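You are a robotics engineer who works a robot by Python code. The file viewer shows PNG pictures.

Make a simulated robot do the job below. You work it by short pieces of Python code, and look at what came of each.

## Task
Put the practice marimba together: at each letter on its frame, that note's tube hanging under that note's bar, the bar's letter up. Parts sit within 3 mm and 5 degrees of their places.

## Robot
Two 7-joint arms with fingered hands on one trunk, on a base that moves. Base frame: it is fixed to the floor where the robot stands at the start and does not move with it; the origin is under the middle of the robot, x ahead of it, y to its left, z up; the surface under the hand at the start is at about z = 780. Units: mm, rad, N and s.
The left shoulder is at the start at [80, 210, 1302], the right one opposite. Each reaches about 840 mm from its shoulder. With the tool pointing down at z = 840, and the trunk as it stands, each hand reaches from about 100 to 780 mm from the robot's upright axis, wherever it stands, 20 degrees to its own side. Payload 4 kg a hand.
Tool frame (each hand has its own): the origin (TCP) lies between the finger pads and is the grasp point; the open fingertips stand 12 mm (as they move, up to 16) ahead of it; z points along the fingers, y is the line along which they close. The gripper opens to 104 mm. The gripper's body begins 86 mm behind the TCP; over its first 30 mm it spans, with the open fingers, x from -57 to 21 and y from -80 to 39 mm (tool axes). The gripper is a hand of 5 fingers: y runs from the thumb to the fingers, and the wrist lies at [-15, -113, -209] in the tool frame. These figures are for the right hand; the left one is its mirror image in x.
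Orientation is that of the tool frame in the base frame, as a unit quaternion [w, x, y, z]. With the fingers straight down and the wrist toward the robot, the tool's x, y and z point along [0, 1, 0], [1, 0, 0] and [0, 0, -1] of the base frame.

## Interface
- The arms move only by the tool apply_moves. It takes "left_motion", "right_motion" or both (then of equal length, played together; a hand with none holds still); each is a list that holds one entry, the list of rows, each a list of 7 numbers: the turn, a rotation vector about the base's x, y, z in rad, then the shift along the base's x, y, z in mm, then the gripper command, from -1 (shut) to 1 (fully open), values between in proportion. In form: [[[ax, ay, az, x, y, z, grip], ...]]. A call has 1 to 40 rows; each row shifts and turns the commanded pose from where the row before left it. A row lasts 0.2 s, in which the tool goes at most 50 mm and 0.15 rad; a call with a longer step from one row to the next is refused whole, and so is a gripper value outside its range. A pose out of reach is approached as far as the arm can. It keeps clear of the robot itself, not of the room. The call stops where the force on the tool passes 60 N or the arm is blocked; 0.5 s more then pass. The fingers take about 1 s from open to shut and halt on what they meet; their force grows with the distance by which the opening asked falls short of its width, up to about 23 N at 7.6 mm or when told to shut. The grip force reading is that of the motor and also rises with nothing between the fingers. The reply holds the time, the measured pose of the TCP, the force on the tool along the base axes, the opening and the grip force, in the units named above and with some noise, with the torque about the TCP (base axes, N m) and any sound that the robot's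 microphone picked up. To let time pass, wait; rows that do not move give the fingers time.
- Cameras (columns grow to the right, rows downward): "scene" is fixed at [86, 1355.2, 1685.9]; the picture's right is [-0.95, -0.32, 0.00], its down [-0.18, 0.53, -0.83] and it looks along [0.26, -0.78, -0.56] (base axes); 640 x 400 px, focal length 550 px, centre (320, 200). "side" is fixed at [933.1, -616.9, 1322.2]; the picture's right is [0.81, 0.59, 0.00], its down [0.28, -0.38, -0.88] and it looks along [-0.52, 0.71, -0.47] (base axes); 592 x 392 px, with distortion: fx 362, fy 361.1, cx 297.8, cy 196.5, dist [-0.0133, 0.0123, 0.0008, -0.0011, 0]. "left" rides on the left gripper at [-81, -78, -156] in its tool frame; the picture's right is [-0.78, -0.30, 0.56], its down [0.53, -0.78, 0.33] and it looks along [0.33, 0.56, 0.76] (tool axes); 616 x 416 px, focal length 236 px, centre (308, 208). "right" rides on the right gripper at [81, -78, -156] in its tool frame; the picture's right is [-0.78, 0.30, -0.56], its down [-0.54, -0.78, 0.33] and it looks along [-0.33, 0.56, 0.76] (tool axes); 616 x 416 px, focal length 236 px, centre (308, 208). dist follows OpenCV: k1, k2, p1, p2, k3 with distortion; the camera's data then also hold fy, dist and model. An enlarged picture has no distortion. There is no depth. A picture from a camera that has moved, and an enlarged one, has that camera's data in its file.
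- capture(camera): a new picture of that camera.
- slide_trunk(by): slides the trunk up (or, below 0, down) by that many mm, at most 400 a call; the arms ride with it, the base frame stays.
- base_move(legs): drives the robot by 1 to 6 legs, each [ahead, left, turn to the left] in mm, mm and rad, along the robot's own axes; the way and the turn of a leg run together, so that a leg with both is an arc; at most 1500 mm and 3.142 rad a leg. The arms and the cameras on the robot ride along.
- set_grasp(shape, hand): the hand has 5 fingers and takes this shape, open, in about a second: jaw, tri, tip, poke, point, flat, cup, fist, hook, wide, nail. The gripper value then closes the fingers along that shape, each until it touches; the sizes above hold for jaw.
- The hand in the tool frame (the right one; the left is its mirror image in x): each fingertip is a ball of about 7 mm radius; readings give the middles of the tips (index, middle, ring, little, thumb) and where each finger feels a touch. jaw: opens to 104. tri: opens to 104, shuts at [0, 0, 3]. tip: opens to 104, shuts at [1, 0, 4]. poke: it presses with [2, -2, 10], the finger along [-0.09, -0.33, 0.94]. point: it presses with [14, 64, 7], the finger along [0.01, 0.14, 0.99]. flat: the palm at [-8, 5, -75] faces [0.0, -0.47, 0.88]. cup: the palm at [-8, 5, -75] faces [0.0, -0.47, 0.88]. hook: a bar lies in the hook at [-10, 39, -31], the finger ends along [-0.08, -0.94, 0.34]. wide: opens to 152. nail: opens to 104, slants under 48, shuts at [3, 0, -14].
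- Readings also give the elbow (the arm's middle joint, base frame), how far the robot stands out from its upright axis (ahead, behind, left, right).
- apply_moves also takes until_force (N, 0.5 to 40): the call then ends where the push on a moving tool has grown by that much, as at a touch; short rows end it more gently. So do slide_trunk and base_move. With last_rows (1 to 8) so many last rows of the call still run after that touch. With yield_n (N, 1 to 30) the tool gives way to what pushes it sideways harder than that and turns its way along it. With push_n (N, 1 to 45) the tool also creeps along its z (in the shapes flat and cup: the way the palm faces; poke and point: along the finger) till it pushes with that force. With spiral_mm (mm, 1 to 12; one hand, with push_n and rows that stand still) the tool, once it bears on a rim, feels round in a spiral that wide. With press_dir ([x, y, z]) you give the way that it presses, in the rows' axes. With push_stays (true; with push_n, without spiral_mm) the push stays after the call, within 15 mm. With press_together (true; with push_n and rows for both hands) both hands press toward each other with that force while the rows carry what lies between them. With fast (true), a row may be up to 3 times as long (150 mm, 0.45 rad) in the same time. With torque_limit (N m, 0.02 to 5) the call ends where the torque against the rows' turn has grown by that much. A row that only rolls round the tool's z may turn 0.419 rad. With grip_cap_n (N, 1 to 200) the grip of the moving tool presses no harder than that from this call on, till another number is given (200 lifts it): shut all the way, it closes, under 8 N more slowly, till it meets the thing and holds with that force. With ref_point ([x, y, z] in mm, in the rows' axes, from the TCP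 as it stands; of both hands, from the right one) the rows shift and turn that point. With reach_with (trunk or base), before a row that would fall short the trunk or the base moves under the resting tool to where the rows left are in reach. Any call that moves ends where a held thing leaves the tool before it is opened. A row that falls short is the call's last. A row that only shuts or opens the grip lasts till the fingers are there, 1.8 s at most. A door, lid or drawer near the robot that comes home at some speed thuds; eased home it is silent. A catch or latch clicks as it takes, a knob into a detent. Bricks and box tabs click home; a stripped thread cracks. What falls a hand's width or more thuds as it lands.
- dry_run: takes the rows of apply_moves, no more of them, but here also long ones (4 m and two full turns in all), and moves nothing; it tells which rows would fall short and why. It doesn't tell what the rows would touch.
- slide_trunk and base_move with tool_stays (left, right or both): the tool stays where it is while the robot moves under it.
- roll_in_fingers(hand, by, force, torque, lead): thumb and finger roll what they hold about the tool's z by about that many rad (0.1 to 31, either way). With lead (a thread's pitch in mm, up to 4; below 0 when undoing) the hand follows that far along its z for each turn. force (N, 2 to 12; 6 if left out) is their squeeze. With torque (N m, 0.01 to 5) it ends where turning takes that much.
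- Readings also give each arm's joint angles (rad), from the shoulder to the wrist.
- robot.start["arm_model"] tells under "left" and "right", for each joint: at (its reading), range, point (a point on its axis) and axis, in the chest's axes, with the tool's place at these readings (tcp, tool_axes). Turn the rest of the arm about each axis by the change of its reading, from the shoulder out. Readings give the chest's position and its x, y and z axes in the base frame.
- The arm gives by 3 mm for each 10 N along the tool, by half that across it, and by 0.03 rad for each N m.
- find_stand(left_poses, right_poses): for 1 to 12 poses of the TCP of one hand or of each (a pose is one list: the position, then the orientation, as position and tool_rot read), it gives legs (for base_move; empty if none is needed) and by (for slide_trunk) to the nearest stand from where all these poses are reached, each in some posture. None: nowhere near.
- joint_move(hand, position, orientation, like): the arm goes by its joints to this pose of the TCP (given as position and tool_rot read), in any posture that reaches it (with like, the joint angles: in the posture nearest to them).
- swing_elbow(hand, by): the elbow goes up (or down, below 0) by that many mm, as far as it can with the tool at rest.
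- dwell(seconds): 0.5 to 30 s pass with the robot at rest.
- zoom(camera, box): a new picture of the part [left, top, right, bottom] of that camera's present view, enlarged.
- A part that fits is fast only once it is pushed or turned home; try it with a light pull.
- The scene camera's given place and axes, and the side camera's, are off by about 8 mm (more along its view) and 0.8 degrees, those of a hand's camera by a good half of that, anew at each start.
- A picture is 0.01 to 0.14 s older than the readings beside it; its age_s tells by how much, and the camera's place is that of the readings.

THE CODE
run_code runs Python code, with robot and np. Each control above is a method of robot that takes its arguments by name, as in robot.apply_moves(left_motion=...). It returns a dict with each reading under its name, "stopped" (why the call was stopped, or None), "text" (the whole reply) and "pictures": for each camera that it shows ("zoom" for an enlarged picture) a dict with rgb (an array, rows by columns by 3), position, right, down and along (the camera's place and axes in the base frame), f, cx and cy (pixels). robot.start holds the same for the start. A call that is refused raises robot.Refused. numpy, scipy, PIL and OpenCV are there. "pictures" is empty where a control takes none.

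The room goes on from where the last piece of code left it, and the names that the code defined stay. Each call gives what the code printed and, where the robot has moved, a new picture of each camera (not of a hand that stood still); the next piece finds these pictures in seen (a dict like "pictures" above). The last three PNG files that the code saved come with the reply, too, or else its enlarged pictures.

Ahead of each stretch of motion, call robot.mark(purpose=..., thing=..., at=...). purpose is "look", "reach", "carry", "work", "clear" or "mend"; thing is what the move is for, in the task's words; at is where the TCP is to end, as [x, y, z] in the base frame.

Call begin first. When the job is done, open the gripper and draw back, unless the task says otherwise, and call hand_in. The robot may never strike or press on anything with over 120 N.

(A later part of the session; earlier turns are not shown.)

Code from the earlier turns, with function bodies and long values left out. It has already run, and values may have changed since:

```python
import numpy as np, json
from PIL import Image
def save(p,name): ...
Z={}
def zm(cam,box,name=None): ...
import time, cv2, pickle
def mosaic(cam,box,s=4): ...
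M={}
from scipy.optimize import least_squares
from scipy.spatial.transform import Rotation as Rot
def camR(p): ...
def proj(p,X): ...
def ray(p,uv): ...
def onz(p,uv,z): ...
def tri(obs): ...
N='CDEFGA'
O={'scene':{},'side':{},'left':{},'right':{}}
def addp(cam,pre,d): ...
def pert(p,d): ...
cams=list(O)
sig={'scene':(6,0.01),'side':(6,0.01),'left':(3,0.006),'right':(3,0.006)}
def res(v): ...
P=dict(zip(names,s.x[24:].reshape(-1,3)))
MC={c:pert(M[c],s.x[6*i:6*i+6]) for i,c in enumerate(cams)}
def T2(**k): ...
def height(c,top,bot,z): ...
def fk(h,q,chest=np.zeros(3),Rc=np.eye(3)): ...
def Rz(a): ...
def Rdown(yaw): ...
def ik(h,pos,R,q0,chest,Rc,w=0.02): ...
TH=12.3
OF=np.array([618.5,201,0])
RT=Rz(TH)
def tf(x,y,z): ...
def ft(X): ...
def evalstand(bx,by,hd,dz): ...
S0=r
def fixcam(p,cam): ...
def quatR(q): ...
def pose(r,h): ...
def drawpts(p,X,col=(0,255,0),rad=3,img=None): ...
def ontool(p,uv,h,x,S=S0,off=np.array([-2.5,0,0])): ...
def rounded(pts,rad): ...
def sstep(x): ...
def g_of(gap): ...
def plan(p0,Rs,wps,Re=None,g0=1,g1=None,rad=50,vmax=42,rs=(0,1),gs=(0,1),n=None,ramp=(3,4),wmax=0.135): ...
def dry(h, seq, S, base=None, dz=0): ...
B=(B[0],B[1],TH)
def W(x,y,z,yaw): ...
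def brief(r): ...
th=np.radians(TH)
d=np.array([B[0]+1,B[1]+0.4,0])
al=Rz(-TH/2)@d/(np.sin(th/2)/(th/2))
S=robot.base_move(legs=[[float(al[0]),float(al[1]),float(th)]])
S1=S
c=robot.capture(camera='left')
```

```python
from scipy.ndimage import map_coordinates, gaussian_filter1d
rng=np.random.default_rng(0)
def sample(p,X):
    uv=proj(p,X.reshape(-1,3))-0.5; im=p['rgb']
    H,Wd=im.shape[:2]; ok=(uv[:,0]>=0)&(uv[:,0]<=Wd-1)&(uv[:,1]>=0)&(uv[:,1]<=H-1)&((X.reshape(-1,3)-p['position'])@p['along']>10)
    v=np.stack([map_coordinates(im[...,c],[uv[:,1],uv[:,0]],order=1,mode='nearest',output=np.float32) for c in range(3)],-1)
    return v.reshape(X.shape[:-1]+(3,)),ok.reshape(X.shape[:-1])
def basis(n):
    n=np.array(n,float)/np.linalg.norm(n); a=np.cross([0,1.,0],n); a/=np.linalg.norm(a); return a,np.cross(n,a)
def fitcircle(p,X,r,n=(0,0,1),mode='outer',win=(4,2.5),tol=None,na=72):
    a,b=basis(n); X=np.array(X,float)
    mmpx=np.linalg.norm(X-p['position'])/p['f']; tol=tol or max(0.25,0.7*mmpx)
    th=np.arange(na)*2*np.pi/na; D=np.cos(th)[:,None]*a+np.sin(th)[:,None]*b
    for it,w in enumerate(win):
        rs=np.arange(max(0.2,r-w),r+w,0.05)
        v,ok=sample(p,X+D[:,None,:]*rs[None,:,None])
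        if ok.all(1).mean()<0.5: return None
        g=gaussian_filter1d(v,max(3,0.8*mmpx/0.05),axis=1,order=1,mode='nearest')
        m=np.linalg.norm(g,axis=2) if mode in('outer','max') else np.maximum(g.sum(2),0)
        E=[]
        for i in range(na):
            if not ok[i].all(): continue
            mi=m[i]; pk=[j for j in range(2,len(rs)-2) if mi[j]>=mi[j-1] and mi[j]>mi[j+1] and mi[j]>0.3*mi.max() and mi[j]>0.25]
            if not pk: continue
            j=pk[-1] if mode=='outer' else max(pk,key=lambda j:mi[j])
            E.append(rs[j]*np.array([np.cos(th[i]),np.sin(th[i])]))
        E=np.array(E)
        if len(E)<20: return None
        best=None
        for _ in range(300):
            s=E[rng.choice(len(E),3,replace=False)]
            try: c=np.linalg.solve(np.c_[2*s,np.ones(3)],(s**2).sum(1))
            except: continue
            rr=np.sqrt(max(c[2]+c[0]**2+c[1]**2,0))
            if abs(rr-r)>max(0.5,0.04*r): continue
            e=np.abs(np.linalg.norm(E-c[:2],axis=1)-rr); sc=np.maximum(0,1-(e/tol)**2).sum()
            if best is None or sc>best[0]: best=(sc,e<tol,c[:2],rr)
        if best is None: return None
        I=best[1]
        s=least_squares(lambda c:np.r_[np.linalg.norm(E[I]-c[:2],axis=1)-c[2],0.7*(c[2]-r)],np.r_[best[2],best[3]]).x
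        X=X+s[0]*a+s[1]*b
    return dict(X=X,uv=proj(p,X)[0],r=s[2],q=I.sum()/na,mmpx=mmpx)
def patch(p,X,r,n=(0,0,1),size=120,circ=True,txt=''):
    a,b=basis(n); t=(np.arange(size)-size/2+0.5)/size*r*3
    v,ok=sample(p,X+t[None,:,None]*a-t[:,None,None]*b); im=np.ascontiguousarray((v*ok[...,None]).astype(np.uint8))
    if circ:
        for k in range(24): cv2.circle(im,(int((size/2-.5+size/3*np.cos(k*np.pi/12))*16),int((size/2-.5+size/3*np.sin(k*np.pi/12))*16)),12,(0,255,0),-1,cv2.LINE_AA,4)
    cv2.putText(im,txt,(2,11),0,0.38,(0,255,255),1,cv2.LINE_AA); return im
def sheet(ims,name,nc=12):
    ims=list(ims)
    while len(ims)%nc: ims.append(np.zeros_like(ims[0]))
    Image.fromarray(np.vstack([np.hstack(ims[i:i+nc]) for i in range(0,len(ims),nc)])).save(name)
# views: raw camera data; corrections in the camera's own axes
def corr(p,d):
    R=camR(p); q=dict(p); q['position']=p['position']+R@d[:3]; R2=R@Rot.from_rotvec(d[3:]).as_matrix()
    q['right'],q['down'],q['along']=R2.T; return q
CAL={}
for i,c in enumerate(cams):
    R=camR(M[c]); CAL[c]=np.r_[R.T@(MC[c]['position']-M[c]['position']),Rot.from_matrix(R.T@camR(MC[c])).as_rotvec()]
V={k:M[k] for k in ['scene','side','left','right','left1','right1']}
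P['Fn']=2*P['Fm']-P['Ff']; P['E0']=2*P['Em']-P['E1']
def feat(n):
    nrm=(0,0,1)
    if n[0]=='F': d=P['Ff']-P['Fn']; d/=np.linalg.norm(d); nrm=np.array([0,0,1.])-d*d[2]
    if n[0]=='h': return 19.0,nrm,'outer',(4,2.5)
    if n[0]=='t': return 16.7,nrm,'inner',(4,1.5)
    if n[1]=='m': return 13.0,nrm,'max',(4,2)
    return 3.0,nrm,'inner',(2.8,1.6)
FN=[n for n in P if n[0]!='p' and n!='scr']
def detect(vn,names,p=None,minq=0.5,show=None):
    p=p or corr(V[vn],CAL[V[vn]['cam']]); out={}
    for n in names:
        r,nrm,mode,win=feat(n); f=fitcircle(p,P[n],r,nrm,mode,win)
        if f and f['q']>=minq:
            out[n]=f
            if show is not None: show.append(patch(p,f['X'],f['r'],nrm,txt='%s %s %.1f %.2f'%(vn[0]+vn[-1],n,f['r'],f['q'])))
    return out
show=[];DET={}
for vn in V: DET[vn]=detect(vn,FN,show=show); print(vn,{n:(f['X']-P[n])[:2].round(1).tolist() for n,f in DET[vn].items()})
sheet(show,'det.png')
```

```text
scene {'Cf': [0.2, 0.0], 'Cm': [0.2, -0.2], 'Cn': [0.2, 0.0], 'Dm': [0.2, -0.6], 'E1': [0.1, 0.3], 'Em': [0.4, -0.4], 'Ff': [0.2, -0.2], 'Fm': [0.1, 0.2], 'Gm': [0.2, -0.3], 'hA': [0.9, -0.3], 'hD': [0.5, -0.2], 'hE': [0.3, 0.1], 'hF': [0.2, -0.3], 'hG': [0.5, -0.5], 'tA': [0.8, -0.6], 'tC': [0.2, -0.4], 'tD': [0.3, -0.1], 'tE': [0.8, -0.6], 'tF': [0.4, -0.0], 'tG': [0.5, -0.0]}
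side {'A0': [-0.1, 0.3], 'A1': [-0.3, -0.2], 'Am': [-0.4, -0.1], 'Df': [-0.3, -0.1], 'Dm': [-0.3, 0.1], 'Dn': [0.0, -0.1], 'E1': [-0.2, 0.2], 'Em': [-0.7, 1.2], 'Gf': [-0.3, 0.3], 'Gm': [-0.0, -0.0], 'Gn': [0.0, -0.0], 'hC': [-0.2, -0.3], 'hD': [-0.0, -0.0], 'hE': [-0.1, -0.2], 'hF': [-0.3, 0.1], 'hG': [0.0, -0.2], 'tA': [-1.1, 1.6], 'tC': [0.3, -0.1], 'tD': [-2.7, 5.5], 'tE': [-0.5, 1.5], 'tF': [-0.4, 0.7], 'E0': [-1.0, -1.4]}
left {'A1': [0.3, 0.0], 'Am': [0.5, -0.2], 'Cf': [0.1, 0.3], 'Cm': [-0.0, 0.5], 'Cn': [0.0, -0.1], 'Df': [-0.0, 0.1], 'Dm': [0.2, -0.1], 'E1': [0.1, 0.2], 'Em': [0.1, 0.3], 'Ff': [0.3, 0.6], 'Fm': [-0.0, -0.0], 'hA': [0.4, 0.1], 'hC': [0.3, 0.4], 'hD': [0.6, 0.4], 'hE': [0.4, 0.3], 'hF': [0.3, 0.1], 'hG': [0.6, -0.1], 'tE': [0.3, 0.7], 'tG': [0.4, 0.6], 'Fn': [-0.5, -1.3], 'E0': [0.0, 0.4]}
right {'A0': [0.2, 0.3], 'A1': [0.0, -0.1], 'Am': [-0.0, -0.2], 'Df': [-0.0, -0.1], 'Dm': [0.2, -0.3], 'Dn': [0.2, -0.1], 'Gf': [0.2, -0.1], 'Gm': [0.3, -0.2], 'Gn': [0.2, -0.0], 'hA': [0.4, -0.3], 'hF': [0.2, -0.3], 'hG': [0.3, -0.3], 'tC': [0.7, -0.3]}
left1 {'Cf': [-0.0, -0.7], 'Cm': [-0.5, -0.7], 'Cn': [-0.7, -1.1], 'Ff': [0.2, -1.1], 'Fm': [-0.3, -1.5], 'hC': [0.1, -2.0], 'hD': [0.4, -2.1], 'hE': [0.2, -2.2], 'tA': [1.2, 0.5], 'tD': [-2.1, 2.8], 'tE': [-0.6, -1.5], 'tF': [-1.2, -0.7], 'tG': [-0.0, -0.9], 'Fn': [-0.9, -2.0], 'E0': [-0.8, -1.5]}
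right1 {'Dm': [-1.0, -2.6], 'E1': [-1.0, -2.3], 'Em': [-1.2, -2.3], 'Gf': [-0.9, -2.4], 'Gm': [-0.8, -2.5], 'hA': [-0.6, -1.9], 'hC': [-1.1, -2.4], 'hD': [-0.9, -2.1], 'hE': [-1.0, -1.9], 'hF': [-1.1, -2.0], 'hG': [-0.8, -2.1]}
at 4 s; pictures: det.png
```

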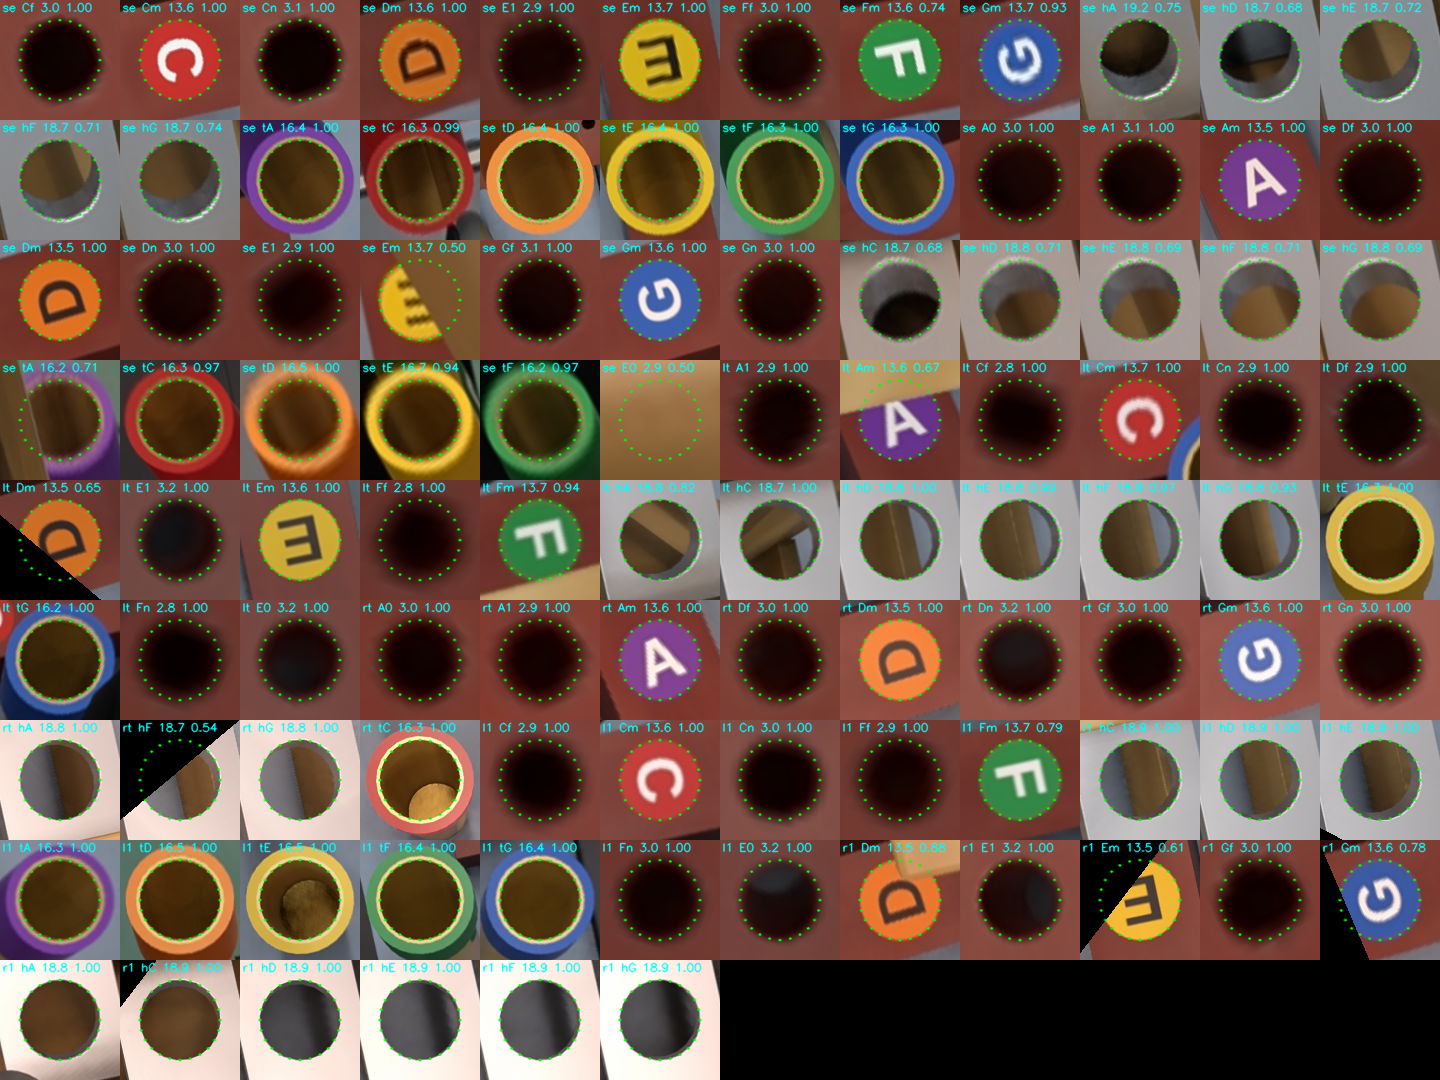

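```python
del DET['side']['E0']; del DET['side']['Em']; del DET['right']['hF']; del DET['scene']['hA']
O['left1']={};O['right1']={}
addp('left1','pf',dict(C=((517,249),(522,284)),D=((653,154),(652,196)),E=((810,45),(802,96))))
addp('left1','pn',dict(C=((769,460),(763,490)),D=((962,340),(940,380))))
addp('right1','pf',dict(C=((269,111),(277,146)),D=((427,215),(426,243)),E=((565,307),(558,327)),F=((688,388),(676,403)),G=((798,460),(781,471)),A=((896,526),(875,532))))
addp('right1','pn',dict(C=((79,549),(106,557)),D=((317,625),(322,626)),E=((508,687),(503,686)),F=((670,739),(655,737)),G=((806,783),(785,779))))
OBS=[]  # (view, point, uv, sigma px)
def addobs(vn,det,k=1.0):
    for n,f in det.items():
        s=np.hypot(0.3,0.08/f['mmpx'])*k*(1 if f['q']>0.9 else 2.0); OBS.append((vn,n,f['uv'],s))
for vn in DET: addobs(vn,DET[vn])
for vn in O:
    for n,uv in O[vn].items():
        if n[0]=='p': OBS.append((vn,n,np.array(uv)+0.5,1.5))
# fingertips (known in the start stand's readings)
TIP=[]
for nm,cam,h,lst in [('a','scene','left',{4:(785,795),1:(187,728),0:(232,688)}),('b','side','right',{4:(265,760),1:(885,955)}),('c','side','left',{4:(174,690),0:(612,770)})]:
    q=dict(Z[nm]); 
    for k in ['position','right','down','along']: q[k]=M[cam][k]
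    q['cam']=cam; V['tip'+nm]=q; t,R=pose(S0,h)
    for i,uv in lst.items():
        X=R@np.array(S0[h+'_fingertips'][i])+t; TIP.append(('tip'+nm,X,np.array(uv),1.0*q['f']/np.linalg.norm(X-q['position']),0))
STAND={'left':0,'right':0}
def bundle(verbose=True):
    global P,CAL,DV,SO
    pn=sorted({o[1] for o in OBS}); hv=[v for v in V if V[v]['cam'] in('left','right') and any(o[0]==v for o in OBS)]
    G={}
    for v,n,uv,s in OBS: G.setdefault(v,[]).append((pn.index(n),uv,s))
    G={v:(np.array([g[0] for g in l]),np.array([g[1] for g in l]),np.array([g[2] for g in l])) for v,l in G.items()}
    nc=24; nv=6*len(hv); X0=np.array([P[n] for n in pn])
    def so(X,d): return Rot.from_rotvec([0,0,d[3]]).apply(X)+d[:3]
    def cam(v,x):
        i=cams.index(V[v]['cam']); q=corr(V[v],x[6*i:6*i+6])
        if v in hv:
            j=nc+4+6*hv.index(v); q=corr(q,x[j:j+6])
            if v in STAND:
                d=x[nc:nc+4]; q['position']=so(q['position'],d)
                for k in ['right','down','along']: q[k]=Rot.from_rotvec([0,0,d[3]]).apply(q[k])
        return q
    ix={n:i for i,n in enumerate(pn)}
    def res(x,split=False):
        X=x[nc+4+nv:].reshape(-1,3); r={}
        for v,(i,uv,s) in G.items(): r[v]=((proj(cam(v,x),X[i])-uv)/s[:,None]).ravel()
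        r['tips']=np.concatenate([(proj(cam(v,x),so(Xt,x[nc:nc+4]) if st==0 else Xt)[0]-uv)/s for v,Xt,uv,s,st in TIP])
        pr=[]
        for i,c in enumerate(cams): pr+=[x[6*i:6*i+3]/sig[c][0],x[6*i+3:6*i+6]/sig[c][1]]
        pr+=[x[nc:nc+4]/[3,3,0.5,0.004],(x[nc+4:nc+4+nv].reshape(-1,6)/[.4,.4,.4,.001,.001,.001]).ravel()]
        H=np.array([X[ix['h'+k]] for k in N]); pr+=[(np.diff(H,2,axis=0)/0.05).ravel(),(H[:,2]-H[:,2].mean())/0.05]
        zb=np.array([X[ix[k],2] for k in ['A0','A1','Df','Dn','Gf','Gn','E0','E1']]); pr.append((zb-zb.mean())/0.1)
        pr.append(((X-X0)/30).ravel())
        r['pr']=np.concatenate(pr)
        return r if split else np.concatenate(list(r.values()))
    x0=np.r_[np.concatenate([CAL[c] for c in cams]),SO,np.concatenate([DV.get(v,np.zeros(6)) for v in hv]),X0.ravel()]
    s=least_squares(res,x0,loss='soft_l1',f_scale=1.5,x_scale='jac',max_nfev=25)
    x=s.x
    for i,c in enumerate(cams): CAL[c]=x[6*i:6*i+6]
    SO=x[nc:nc+4]
    for j,v in enumerate(hv): DV[v]=x[nc+4+6*j:nc+10+6*j]
    P.update(dict(zip(pn,x[nc+4+nv:].reshape(-1,3))))
    for v in V: VC[v]=cam(v,x)
    if verbose:
        print({k:round(float(np.sqrt(np.mean(e**2))),2) for k,e in res(x,True).items()})
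        for c in cams: print(c,CAL[c][:3],np.degrees(CAL[c][3:]))
        print('stand',SO[:3],np.degrees(SO[3]))
        for v in hv: print(' ',v,DV[v][:3],np.degrees(DV[v][3:]))
SO=np.zeros(4);DV={};VC={}
t0=time.time();bundle();print(time.time()-t0)
def setframe():
    global OF,TH,RT
    H=np.array([P['h'+k] for k in N]); d=H[0]-H[-1]; TH=np.degrees(np.arctan2(-d[0],d[1])); RT=Rz(TH); OF=H.mean(0)*[1,1,0]
    print('frame',OF,TH,'pitch',np.linalg.norm(d)/5,'plate z',H[:,2].mean())
setframe()
for n in sorted(P):
    if n!='scr': print(n,ft(P[n]))
```

```text
{'scene': 2.06, 'side': 4.08, 'left': 4.03, 'right': 0.3, 'left1': 2.78, 'right1': 45.46, 'tips': 0.75, 'pr': 0.29}
scene [ 3.14 -3.23  2.91] [ 0.22 -0.11 -0.06]
side [-2.25 -2.06 -4.34] [ 0.09 -0.29 -0.3 ]
left [-1.51 -0.85  6.24] [-0.1   0.15  0.02]
right [-2.03 -0.9  -0.45] [0.06 0.03 0.24]
stand [-2.47 -1.48  0.46] -0.04701506059829592
  left [-0.54 -0.18  0.07] [ 0.02 -0.04 -0.01]
  right [-0.01  0.02  0.33] [ 0.04 -0.02  0.01]
  left1 [ 0.48  0.16 -0.01] [-0.03  0.04  0.01]
  right1 [-0.04 -0.01 -0.33] [-0.04  0.02 -0.  ]
18.01824688911438
frame [619.02 201.05   0.  ] 12.403345300375996 pitch 55.91878991387747 plate z 946.8671170319805
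A0 [  79.88 -275.78  797.02]
A1 [  99.82 -382.42  797.01]
Am [  89.87 -329.08  797.48]
Cf [ -0.23 447.77 806.94]
Cm [-69.98 447.78 807.4 ]
Cn [-139.81  447.83  807.05]
Df [ -43.96 -287.1   797.04]
Dm [-110.31 -292.84  797.55]
Dn [-176.74 -298.58  797.04]
E0 [-178.28  134.04  797.04]
E1 [-179.46    6.94  797.03]
Em [-178.83   70.47  797.45]
Ff [ 74.22 270.64 800.77]
Fm [ 13.99 270.55 806.19]
Fn [-46.48 270.3  810.74]
Gf [ -53.1  -383.75  797.07]
Gm [-110.24 -387.78  797.61]
Gn [-167.48 -391.79  797.06]
hA [   0.   -139.8   946.86]
hC [  0.   139.79 946.87]
hD [  0.    83.88 946.87]
hE [ -0.    27.96 946.87]
hF [ -0.   -27.96 946.87]
hG [ -0.   -83.88 946.86]
pfAb [  54.87 -140.3   971.14]
pfAt [  53.76 -139.8   992.28]
pfCb [ 70.05 139.98 971.21]
pfCt [ 69.64 139.55 992.02]
pfDb [ 66.91  83.75 971.55]
pfDt [ 66.39  83.57 992.43]
pfEb [ 63.99  27.73 971.59]
pfEt [ 63.2   27.89 992.57]
pfFb [ 61.   -28.19 971.45]
pfFt [ 60.25 -28.07 992.18]
pfGb [ 57.75 -83.97 971.31]
pfGt [ 57.32 -84.07 992.24]
pnAb [ -54.01 -139.87  971.57]
pnAt [ -54.29 -140.1   992.35]
pnCb [-66.   131.25 957.42]
pnCt [-64.92 124.95 969.35]
pnDb [-65.53  81.72 969.16]
pnDt [-65.56  80.68 988.27]
pnEb [-62.62  23.98 970.04]
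pnEt [-62.46  21.02 989.79]
pnFb [-60.04 -29.95 971.35]
pnFt [-60.61 -30.7  992.28]
pnGb [-57.58 -84.36 971.69]
pnGt [-57.94 -84.47 992.74]
tA [ 98.81 369.53 870.6 ]
tC [-181.45 -169.76  937.19]
tD [-181.43  530.03  919.32]
tE [-190.5   270.3   903.34]
tF [-210.53  379.79  896.06]
tG [-69.32 359.49 882.64]
at 4 s; pictures: none, as the robot has not moved
```

```python
sh=dict(zip('CDEFG','DEFGA'))
OBS=[(v,'pn'+sh[n[2]]+n[3],uv,s) if v=='right1' and n[:2]=='pn' else (v,n,uv,s) for v,n,uv,s in OBS]
bundle();setframe()
for n in sorted(P):
    if n!='scr': print(n,ft(P[n]))
```

```text
{'scene': 0.26, 'side': 0.41, 'left': 0.48, 'right': 0.24, 'left1': 0.32, 'right1': 0.42, 'tips': 0.53, 'pr': 0.26}
scene [ 4.04 -3.41  2.38] [ 0.2  -0.21 -0.09]
side [ 0.44 -0.82 -6.14] [ 0.1  -0.37 -0.37]
left [-1.53 -1.24  6.72] [-0.12  0.1  -0.06]
right [-1.21 -1.32  0.55] [ 0.17 -0.03  0.2 ]
stand [-1.48 -1.1   0.28] -0.04477473383185437
  left [-0.36 -0.12 -0.23] [ 0.01 -0.04  0.  ]
  right [-0.06  0.14  0.21] [ 0.02 -0.01 -0.  ]
  left1 [0.32 0.1  0.32] [-0.02  0.04 -0.  ]
  right1 [ 0.04 -0.16 -0.2 ] [-0.01  0.01  0.01]
frame [620.77 201.42   0.  ] 12.502116609174097 pitch 55.99061470592295 plate z 946.2713583637045
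A0 [  80.05 -275.97  796.25]
A1 [ 100.   -382.8   796.25]
Am [  90.04 -329.37  796.75]
Cf [ -0.19 448.19 806.46]
Cm [-69.99 448.2  806.89]
Cn [-139.86  448.25  806.51]
Df [ -43.95 -287.34  796.27]
Dm [-110.36 -293.07  796.73]
Dn [-176.86 -298.84  796.26]
E0 [-178.38  134.32  796.26]
E1 [-179.58    6.99  796.27]
Em [-178.96   70.63  796.75]
Ff [ 74.3  270.97 800.3 ]
Fm [ 14.02 270.87 805.68]
Fn [-46.46 270.67 810.12]
Gf [ -53.06 -384.03  796.26]
Gm [-110.28 -388.09  796.72]
Gn [-167.59 -392.15  796.27]
hA [  -0.   -139.98  946.27]
hC [ -0.   139.98 946.27]
hD [  0.    83.99 946.27]
hE [  0.    28.   946.27]
hF [ -0.   -28.   946.27]
hG [ -0.   -83.99 946.27]
pfAb [  54.91 -140.46  970.63]
pfAt [  53.78 -139.97  991.79]
pfCb [ 70.11 140.12 970.75]
pfCt [ 69.7  139.69 991.57]
pfDb [ 66.99  83.83 971.07]
pfDt [ 66.46  83.64 991.95]
pfEb [ 64.04  27.74 971.1 ]
pfEt [ 63.26  27.88 992.07]
pfFb [ 61.04 -28.25 970.99]
pfFt [ 60.27 -28.15 991.74]
pfGb [ 57.78 -84.07 970.82]
pfGt [ 57.34 -84.2  991.77]
pnAb [ -54.23 -140.13  971.14]
pnAt [ -54.31 -140.23  991.75]
pnCb [-69.74 139.98 971.37]
pnCt [-70.04 139.86 991.66]
pnDb [-66.52  83.96 971.16]
pnDt [-67.06  83.81 991.73]
pnEb [-63.18  28.25 970.66]
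pnEt [-63.78  27.34 991.72]
pnFb [-60.25 -28.31 970.9 ]
pnFt [-60.82 -28.47 991.92]
pnGb [-57.5  -84.25 970.9 ]
pnGt [-57.63 -84.23 991.77]
tA [ 98.88 369.92 870.25]
tC [-181.63 -169.95  936.54]
tD [-181.58  530.47  918.89]
tE [-190.67  270.67  902.85]
tF [-210.69  380.2   895.6 ]
tG [-69.4  359.87 882.2 ]
at 4 s; pictures: none, as the robot has not moved
```

```python
GR={'left':1.0,'right':1.0}
LOG=[]
def rowsfor(h,wps,yaw=None,gap=None,Re=None,**k):
    p0,Rs=pose(S,h)
    if yaw is not None: Re=Rdown(TH+yaw)
    return plan(p0,Rs,[tf(*w) for w in wps],Re,GR[h],None if gap is None else g_of(gap),**k)
def go(left=None,right=None,quiet=False,**kw):
    global S
    rows={h:np.array(r,float) for h,r in [('left',left),('right',right)] if r is not None}
    n=max(len(r) for r in rows.values())
    for h,r in rows.items():
        if len(r)<n: rows[h]=np.vstack([r,np.tile(np.r_[np.zeros(6),r[-1,6]],(n-len(r),1))])
    S=robot.apply_moves(**{h+'_motion':[r.tolist()] for h,r in rows.items()},**kw)
    for h,r in rows.items(): GR[h]=float(r[-1,6])
    LOG.append({k:v for k,v in S.items() if k!='pictures'})
    if not quiet: print('rows',n); brief(S)
    return S
def check(left=None,right=None):
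    rows={h:np.array(r,float) for h,r in [('left',left),('right',right)] if r is not None}
    n=max(len(r) for r in rows.values())
    for h,r in rows.items():
        if len(r)<n: rows[h]=np.vstack([r,np.tile(np.r_[np.zeros(6),r[-1,6]],(n-len(r),1))])
    t=robot.dry_run(**{h+'_motion':[r.tolist()] for h,r in rows.items()})['text'].split('\n')[0]
    if not t.startswith('every row'): raise RuntimeError(t)
tC=ft(P['tC']);tD=ft(P['tD'])
rr=rowsfor('right',[(tC[0],tC[1],1060),(tC[0],tC[1],tC[2]+28)],yaw=5,gap=66,rad=70)
ll=rowsfor('left',[(tD[0],tD[1],1030),(tD[0],tD[1],tD[2]+28)],yaw=5,gap=66,rad=70)
check(ll,rr)
robot.mark(purpose='reach',thing='tube C (right hand) and tube D (left hand)',at=P['tC'].round().tolist())
go(ll,rr)
print(S['left_fingertips'],S['right_fingertips'])
```

```text
rows 11
t 6.9 stopped: None
left tab [-180.61  529.13  949.3 ] yaw 4.90 z [   0.02    0.28 -100.  ] F [0.0, -0.8, -0.3] T [-0.01, -0.01, -0.03] gap 66.8 gf 0.1 elb [-433.  309. 1012.]
right tab [-183.   -170.44  968.5 ] yaw 5.22 z [  -0.26    0.3  -100.  ] F [0.1, 0.2, -0.2] T [-0.03, 0.0, 0.0] gap 67.5 gf 0.1 elb [-542. -154. 1008.]
    left joints allow a turn about the tool's z of: [2.793, -4.014]
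    right joints allow a turn about the tool's z of: [1.222, -4.014]
    robot x, y, heading: [53.6, 112.2, 0.219]
    chest position: [56.0, 118.5, 1301.6]
[[-8.8, 40.0, 3.6], [9.3, 39.0, 4.2], [24.9, -6.4, -55.8], [36.9, -8.1, -62.3], [0.6, -41.4, 3.3]] [[7.9, 39.6, 3.7], [-9.6, 40.4, 4.4], [-25.0, -7.0, -55.5], [-37.4, -7.9, -61.5], [0.1, -39.6, 2.7]]
at 7 s; pictures: scene, right, left, side
```

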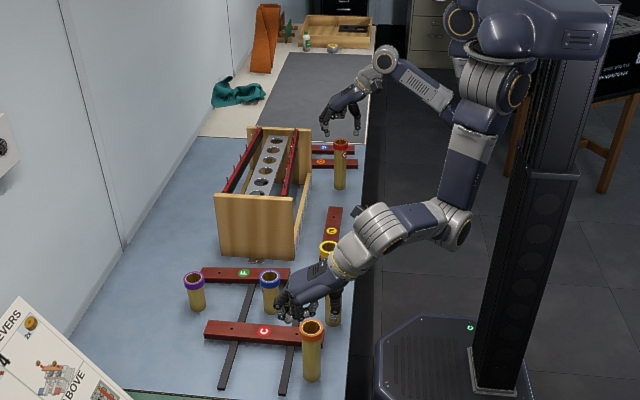

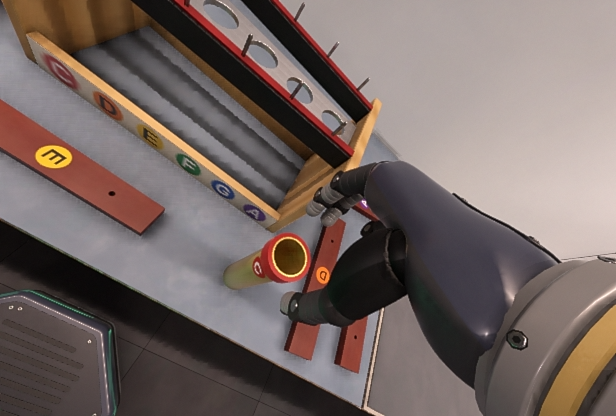

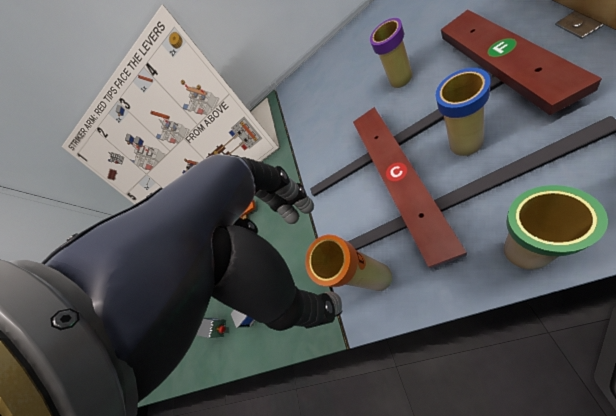

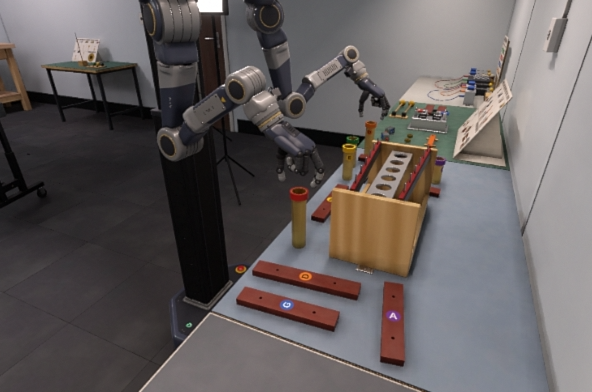

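```python
PAIRS={'left':[],'right':[]}
def addpair(r):
    for h in PAIRS:
        if h in r.get('pictures',{}):
            t,R=pose(r,h); p=r['pictures'][h]; PAIRS[h].append((R.T@(p['position']-t),R.T@camR(p)))
for r_ in [robot.start,S1,S]: addpair(r_)
def mount(h): return np.mean([a for a,b in PAIRS[h]],0),Rot.from_matrix([b for a,b in PAIRS[h]]).mean().as_matrix()
for h in PAIRS:
    for a,b in PAIRS[h]: print(h,a,np.degrees(Rot.from_matrix(b@mount(h)[1].T).as_rotvec()))
def toolof(p,h):
    a,b=mount(h); R=camR(p)@b.T; return p['position']-R@a,R
def now(h):
    return toolof(robot.capture(camera=h)['pictures'][h],h)
def desc(t,R):
    y=RT.T@R[:,1]; return 'tab %s yaw %.2f z %s'%(ft(t),np.degrees(np.arctan2(y[1],y[0])),RT.T@R[:,2]*100)
for h in PAIRS: print(h,desc(*now(h)),desc(*now(h)))
V['left2']=mosaic('left',[270,0,616,340],3); V['right2']=mosaic('right',[0,0,400,380],3)
def feat(n):
    nrm=(0,0,1)
    if n[0]=='F': d=P['Ff']-P['Fn']; d/=np.linalg.norm(d); nrm=np.array([0,0,1.])-d*d[2]
    if n[0]=='h': return 18.85,nrm,'outer',(4,2.5)
    if n[0]=='t': return 16.4,nrm,'inner',(4,1.5)
    if n[1]=='m': return 13.6,nrm,'max',(4,2)
    return 3.0,nrm,'inner',(2.8,1.6)
show=[]
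for vn in ['left2','right2']: DET[vn]=detect(vn,FN,show=show); print(vn,{n:((f['X']-P[n])@RT)[:2].round(1).tolist() for n,f in DET[vn].items()})
sheet(show,'det.png')
```

```text
left [ -79.4   -79.94 -153.77] [-0. -0.  0.]
right [  80.52  -78.52 -155.28] [ 0. -0.  0.]
left tab [-179.16  527.49  949.47] yaw 4.83 z [  -0.11    0.03 -100.  ] tab [-179.16  527.49  949.47] yaw 4.83 z [  -0.11    0.03 -100.  ]
right tab [-182.81 -168.85  967.55] yaw 5.19 z [  -0.6     0.36 -100.  ] tab [-182.81 -168.85  967.55] yaw 5.19 z [  -0.6     0.36 -100.  ]
left2 {'Cf': [2.8, -0.5], 'Cm': [2.4, -0.5], 'Cn': [2.0, -0.6], 'Fm': [3.5, -1.8], 'tA': [4.2, -1.0], 'tD': [1.9, 0.2], 'tF': [1.8, -0.8], 'tG': [2.9, -1.0], 'Fn': [3.1, -1.7]}
right2 {'Am': [0.1, 2.1], 'Df': [1.1, 1.7], 'Dm': [1.1, 1.4], 'E1': [0.4, 1.7], 'Em': [0.3, 1.7], 'Gn': [1.3, 0.8], 'hA': [0.9, 2.2], 'hE': [0.8, 2.1], 'hF': [1.1, 2.2], 'hG': [0.6, 2.1], 'tC': [1.4, 1.5]}
at 7 s; pictures: det.png
```

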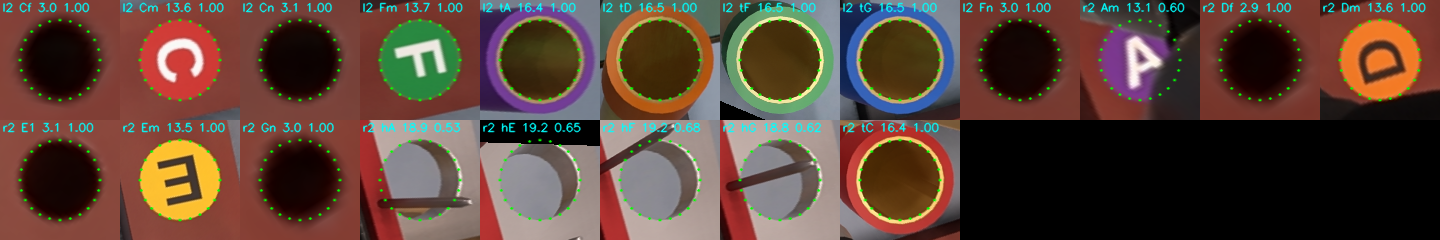

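```python
print(S['pictures'].keys(), S1['pictures'].keys())
for h in ['left','right']:
    for r_,p in [(robot.start,robot.start['pictures'][h]),(S0,M[h]),(S1,M[h+'1']),(S,V[h+'2']),(S,seen[h])]:
        t,R=pose(r_,h); print(h,R.T@(p['position']-t),(R.T@camR(p)).T.ravel()*100)
print(S['text'])
```

```text
dict_keys([]) dict_keys([])
left [ -79.4   -79.94 -153.77] [-77.61 -29.5   55.74  53.48 -77.62  33.38  33.42  55.72  76.02]
left [ -79.5   -80.13 -153.47] [-77.61 -29.5   55.74  53.48 -77.62  33.38  33.42  55.72  76.02]
left [ -79.4   -77.72 -155.28] [-77.6  -29.68  55.65  53.52 -77.68  33.19  33.38  55.54  76.16]
left [ -80.68  -78.5  -154.26] [-77.71 -29.68  55.5   53.5  -77.61  33.39  33.16  55.64  76.19]
left [ -80.68  -78.5  -154.26] [-77.71 -29.68  55.5   53.5  -77.61  33.39  33.16  55.64  76.19]
right [  80.52  -78.52 -155.28] [-77.54  29.55 -55.8  -53.5  -77.69  33.19 -33.54  55.59  76.06]
right [  80.42  -78.72 -154.88] [-77.54  29.55 -55.8  -53.5  -77.69  33.19 -33.54  55.59  76.06]
right [  80.41  -78.51 -154.8 ] [-77.72  29.6  -55.53 -53.34 -77.82  33.16 -33.4   55.39  76.27]
right [  81.99  -77.62 -154.65] [-77.62  29.68 -55.63 -53.42 -77.83  32.99 -33.51  55.32  76.27]
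right [  81.99  -77.62 -154.65] [-77.62  29.68 -55.63 -53.42 -77.83  32.99 -33.51  55.32  76.27]
time_s: 6.9
left_position: [329.9, 678.9, 949.3]
left_tool_rot: [-0.001, 0.592, 0.806, 0.001]
left_force: [0.0, -0.8, -0.3]
left_torque: [-0.01, -0.01, -0.03]
left_finger_gap: 66.8
left_grasp_force: 0.1
left_shape: tri
left_fingertips: [[-8.8, 40.0, 3.6], [9.3, 39.0, 4.2], [24.9, -6.4, -55.8], [36.9, -8.1, -62.3], [0.6, -41.4, 3.3]]
left_joint angles: [0.819, 0.34, 0.185, 1.674, 0.438, -1.585, -0.82]
left_elbow: [131.0, 409.1, 1011.5]
right_position: [479.0, -4.6, 968.5]
right_tool_rot: [-0.002, 0.59, 0.808, 0.0]
right_force: [0.1, 0.2, -0.2]
right_torque: [-0.03, 0.0, 0.0]
right_finger_gap: 67.5
right_grasp_force: 0.1
right_shape: tri
right_fingertips: [[7.9, 39.6, 3.7], [-9.6, 40.4, 4.4], [-25.0, -7.0, -55.5], [-37.4, -7.9, -61.5], [0.1, -39.6, 2.7]]
right_joint angles: [0.459, -0.099, -0.305, 2.21, 0.126, -1.489, -0.223]
right_elbow: [124.6, -66.4, 1007.5]
left joints allow a turn about the tool's z of: [2.793, -4.014]
right joints allow a turn about the tool's z of: [1.222, -4.014]
trunk travel left (down, up): [-677.0, 163.0]
robot x, y, heading: [53.6, 112.2, 0.219]
stands out: [461.0, 270.0, 553.0, 296.0]
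chest position: [56.0, 118.5, 1301.6]
chest axes: [[0.9764, 0.216, -0.0015], [-0.216, 0.9764, -0.0007], [0.0013, 0.001, 1.0]]
at 7 s; pictures: none, as the robot has not moved
```

```python
d=robot.dry_run(left_motion=[[[0,0,0,0,0,0,GR['left']]]]); print(d.keys()); print(d['text'])
d=robot.dry_run(right_motion=[[[0,0,0,0,0,0,GR['right']]]]); print(d['text'])
for h in ['left','right']:
    t,R=pose(S,h); print(np.array(S[h+'_fingertips'])@R.T+t)
for k in ['Am','hA','hE','hF','hG']: DET['right2'].pop(k)
addobs('left2',DET['left2']);addobs('right2',DET['right2'])
import copy
bak=copy.deepcopy((P,CAL,DV,SO))
print('(a) camera data'); bundle(); setframe()
RD={'left':robot.start,'right':robot.start,'left1':S1,'right1':S1,'left2':S,'right2':S}
RAW={v:dict(V[v]) for v in RD}
MR={'left':np.array([[-77.63,-29.6,55.63],[53.5,-77.7,33.2],[33.4,55.55,76.16]]).T/100,'right':np.array([[-77.63,29.6,-55.63],[-53.5,-77.7,33.2],[-33.4,55.55,76.16]]).T/100}
MT={'left':np.array([-81,-78,-156.]),'right':np.array([81,-78,-156.])}
def from_reading(p,r):
    h=p['cam']; t,R=pose(r,h); q=dict(p); q['position']=t+R@MT[h]; q['right'],q['down'],q['along']=(R@MR[h]).T; return q
for v in RD: V[v]=from_reading(RAW[v],RD[v])
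print('(b) readings'); bundle(); setframe()
```

```text
dict_keys(['stopped', 'text', 'every row is in reach', 'left fingertips at the last pose, as now bent (base frame)', 'pictures'])
every row is in reach
left fingertips at the last pose, as now bent (base frame): [[370.0, 682.0, 945.0], [364.0, 700.0, 945.0], [315.0, 701.0, 1004.0], [310.0, 712.0, 1011.0], [290.0, 667.0, 946.0]]
every row is in reach
right fingertips at the last pose, as now bent (base frame): [[515.0, 14.0, 962.0], [520.0, -2.0, 962.0], [480.0, -31.0, 1022.0], [483.0, -43.0, 1028.0], [441.0, -17.0, 963.0]]
[[ 370.7   682.48  945.69]
 [ 364.33  699.45  945.14]
 [ 316.37  700.59 1005.17]
 [ 311.16  711.51 1011.7 ]
 [ 290.21  667.1   945.98]]
[[ 514.3    14.99  964.73]
 [ 520.39   -1.43  963.97]
 [ 480.12  -30.68 1023.94]
 [ 483.06  -42.77 1029.9 ]
 [ 441.24  -16.56  965.89]]
(a) camera data
{'scene': 0.28, 'side': 0.44, 'left': 0.48, 'right': 0.22, 'left1': 0.33, 'right1': 0.43, 'left2': 0.16, 'right2': 0.33, 'tips': 0.71, 'pr': 0.31}
scene [ 1.22 -3.78  6.79] [ 0.18 -0.1   0.02]
side [-1.05 -2.23 -0.44] [ 0.11 -0.23 -0.31]
left [-1.22 -1.06  7.64] [-0.04  0.1   0.09]
right [-2.74 -0.82  0.54] [0.12 0.03 0.38]
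stand [-1.87  0.05  0.28] -0.03398576521083077
  left [-0.35 -0.21 -0.3 ] [ 0.03 -0.02 -0.01]
  right [-0.19  0.15  0.23] [-0.   -0.03 -0.03]
  left1 [ 0.03 -0.04  0.31] [ 0.    0.04 -0.02]
  right1 [-0.02 -0.43 -0.31] [-0.01 -0.01 -0.02]
  left2 [0.28 0.23 0.06] [-0.03 -0.01  0.04]
  right2 [0.16 0.2  0.07] [0.02 0.04 0.08]
frame [619.76 202.38   0.  ] 12.339935128772487 pitch 55.74987302614735 plate z 946.848184565377
(b) readings
{'scene': 0.27, 'side': 0.43, 'left': 0.5, 'right': 0.22, 'left1': 0.38, 'right1': 0.42, 'left2': 0.13, 'right2': 0.19, 'tips': 0.63, 'pr': 0.42}
scene [ 4.12 -3.85  4.44] [ 0.18 -0.2  -0.04]
side [ 0.04 -1.56 -2.48] [ 0.11 -0.32 -0.38]
left [-1.17  1.23  8.11] [-0.02  0.06  0.  ]
right [-2.64  0.03  1.25] [ 0.11 -0.01  0.33]
stand [-1.87 -1.09  0.23] 0.0254476711579556
  left [-0.14  0.33  0.03] [ 0.04 -0.07  0.01]
  right [ 0.38 -0.02  0.1 ] [ 0.04  0.05 -0.04]
  left1 [-0.64 -0.58  0.16] [-0.03  0.02 -0.02]
  right1 [-0.01 -0.06 -0.39] [-0.03 -0.06  0.  ]
  left2 [ 1.51  0.16 -0.12] [-0.01  0.03  0.01]
  right2 [-0.43  0.08  0.27] [-0.    0.    0.05]
frame [619.84 202.14   0.  ] 12.45793172343274 pitch 55.85509414763536 plate z 946.6327481103446
at 7 s; pictures: scene, side
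```

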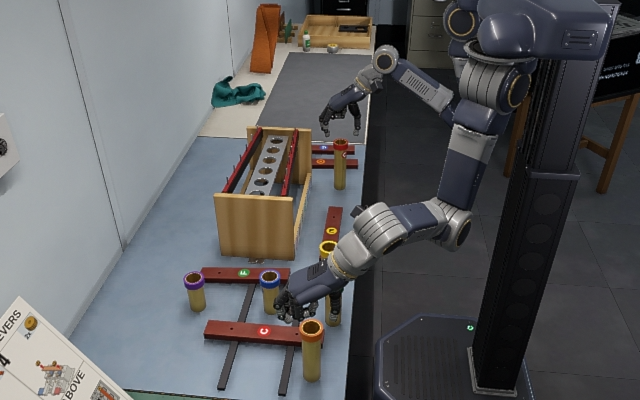

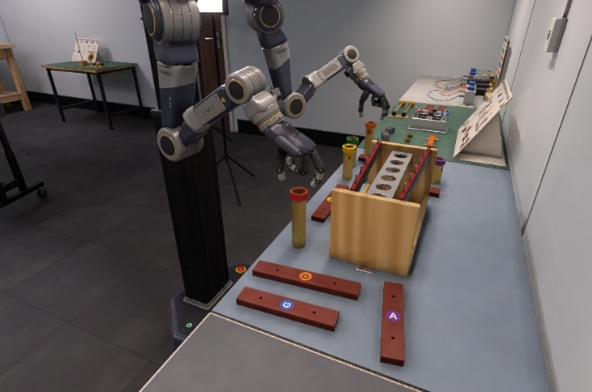

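```python
S2=S
ims=[]
for h,box in [('left',[250,160,370,340]),('right',[250,160,370,340])]:
    p=corr(from_reading(mosaic(h,box,5),S),CAL[h]); t,R=pose(S,h); X=np.array(S[h+'_fingertips'])@R.T+t
    im=p['rgb'].copy()
    for i in [0,1,4]: drawpts(p,X[i],rad=7*p['f']/((X[i]-p['position'])@p['along']),img=im)
    ims.append(im); Z['f'+h]=p
    n='tD' if h=='left' else 'tC'; f=fitcircle(p,P[n],16.4,mode='inner',win=(4,1.5)); print(h,'tube in tool',R.T@(f['X']-t),f['r'])
Image.fromarray(np.hstack(ims)).save('a.png')
ims=[]
for cam,box,h in [('side',[275,140,345,210],'right'),('scene',[265,275,335,345],'left'),('scene',[305,90,375,160],'right')]:
    p=corr(mosaic(cam,box,6),CAL[cam]); t,R=pose(S,h); X=np.array(S[h+'_fingertips'])@R.T+t
    im=p['rgb'].copy()
    for i in [0,1,4]: drawpts(p,X[i],rad=7*p['f']/((X[i]-p['position'])@p['along']),img=im)
    ims.append(im)
Image.fromarray(cv2.resize(np.hstack(ims),None,fx=1.4,fy=1.4,interpolation=cv2.INTER_CUBIC)).save('b.png')
```

```text
left tube in tool [ 2.83  0.21 29.85] 16.457249935964548
right tube in tool [ 1.21  1.59 31.64] 16.367585003728212
at 7 s; pictures: a.png, b.png
```

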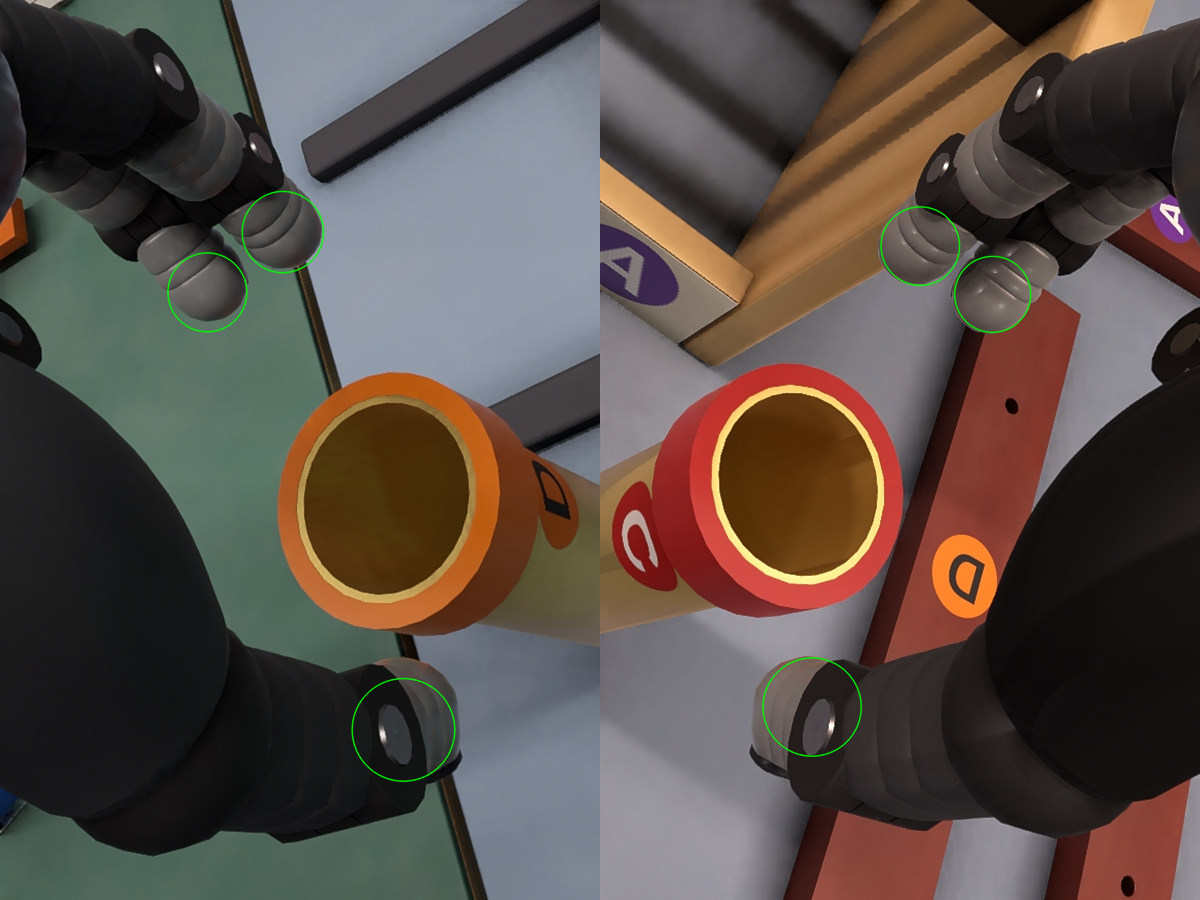

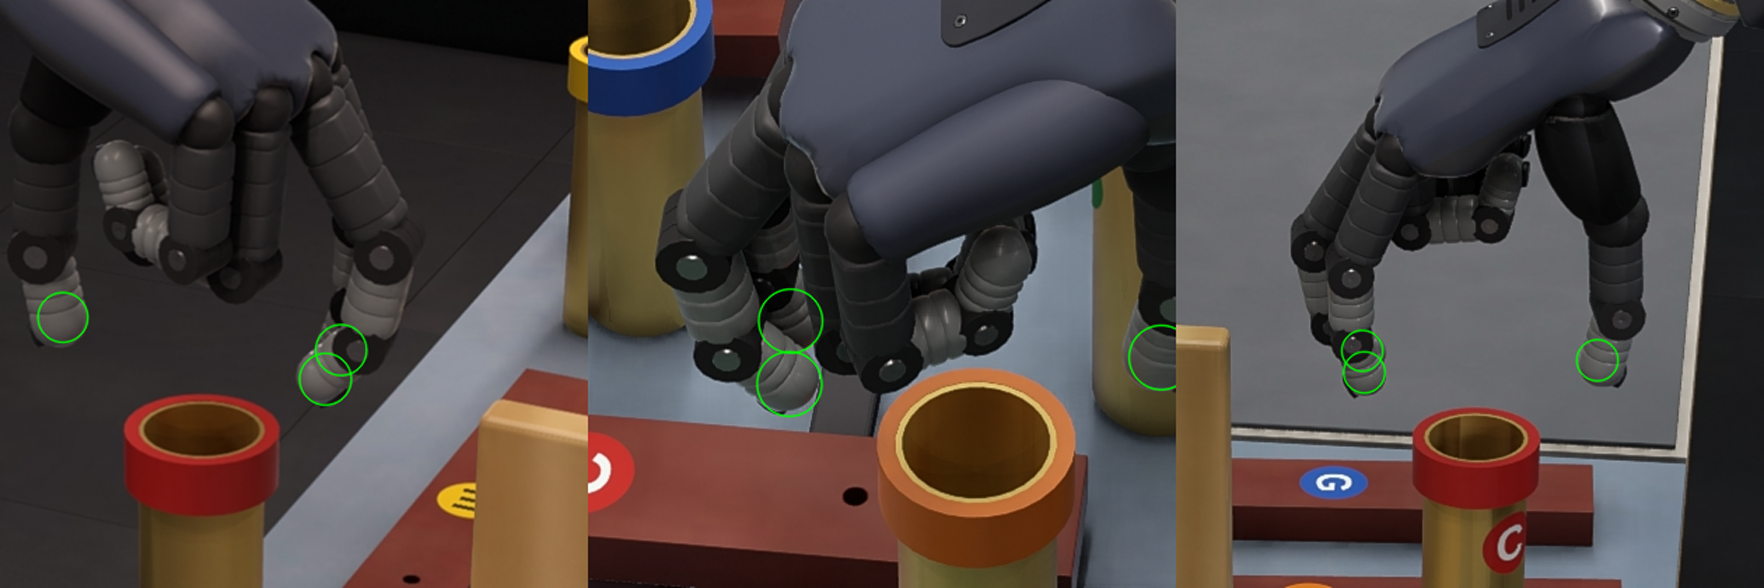

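```python
def rel(h,dtab,gap=None,rot=None,**k):
    p0,Rs=pose(S,h); Re=None if rot is None else Rot.from_rotvec(RT@np.array(rot)).as_matrix()@Rs
    wps=np.atleast_2d(np.array(dtab,float))
    return plan(p0,Rs,[p0+RT@w for w in wps],Re,GR[h],None if gap is None else g_of(gap),**k)
def still(g,n=1): return np.tile([0,0,0,0,0,0,g],(n,1)).astype(float)
t,R=pose(S,'right'); d=RT.T@(R@np.array([1.5,1.6,0])); d[2]=-34.0
robot.mark(purpose='reach',thing='tube C',at=(t+RT@d).round().tolist())
go(right=np.vstack([rel('right',d,vmax=14,ramp=(1,2)),still(-1)]),grip_cap_n=14)
print(S['right_fingertips'])
a=zm('side',[270,150,340,220]); b=zm('right',[240,170,380,340])
```

```text
rows 5
t 9.7 stopped: None
left tab [-180.16  528.06  949.2 ] yaw 4.95 z [  -0.26    0.3  -100.  ] F [0.4, 0.2, -0.6] T [0.03, -0.01, -0.01] gap 66.8 gf 0.1 elb [-433.  308. 1012.]
right tab [-180.86 -168.59  932.3 ] yaw 5.27 z [  -0.26    0.3  -100.  ] F [0.4, 0.3, 0.4] T [-0.01, 0.03, 0.01] gap 35.7 gf 13.9 elb [-560. -143. 1012.]
    right_touch: [[6.0, 19.7, 4.4], [-6.0, 18.9, 3.4], -, -, [0.5, -23.3, 3.5]]
    right joints allow a turn about the tool's z of: [1.396, -4.014]
    robot x, y, heading: [53.6, 112.2, 0.219]
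    chest position: [56.1, 118.5, 1301.6]
[[8.8, 23.0, 3.6], [-9.0, 23.5, 3.9], [-25.0, -7.2, -57.6], [-36.2, -8.1, -64.3], [-0.4, -28.9, 3.2]]
at 10 s; pictures: scene, right, side, 130_zoom.png, 131_zoom.png
```

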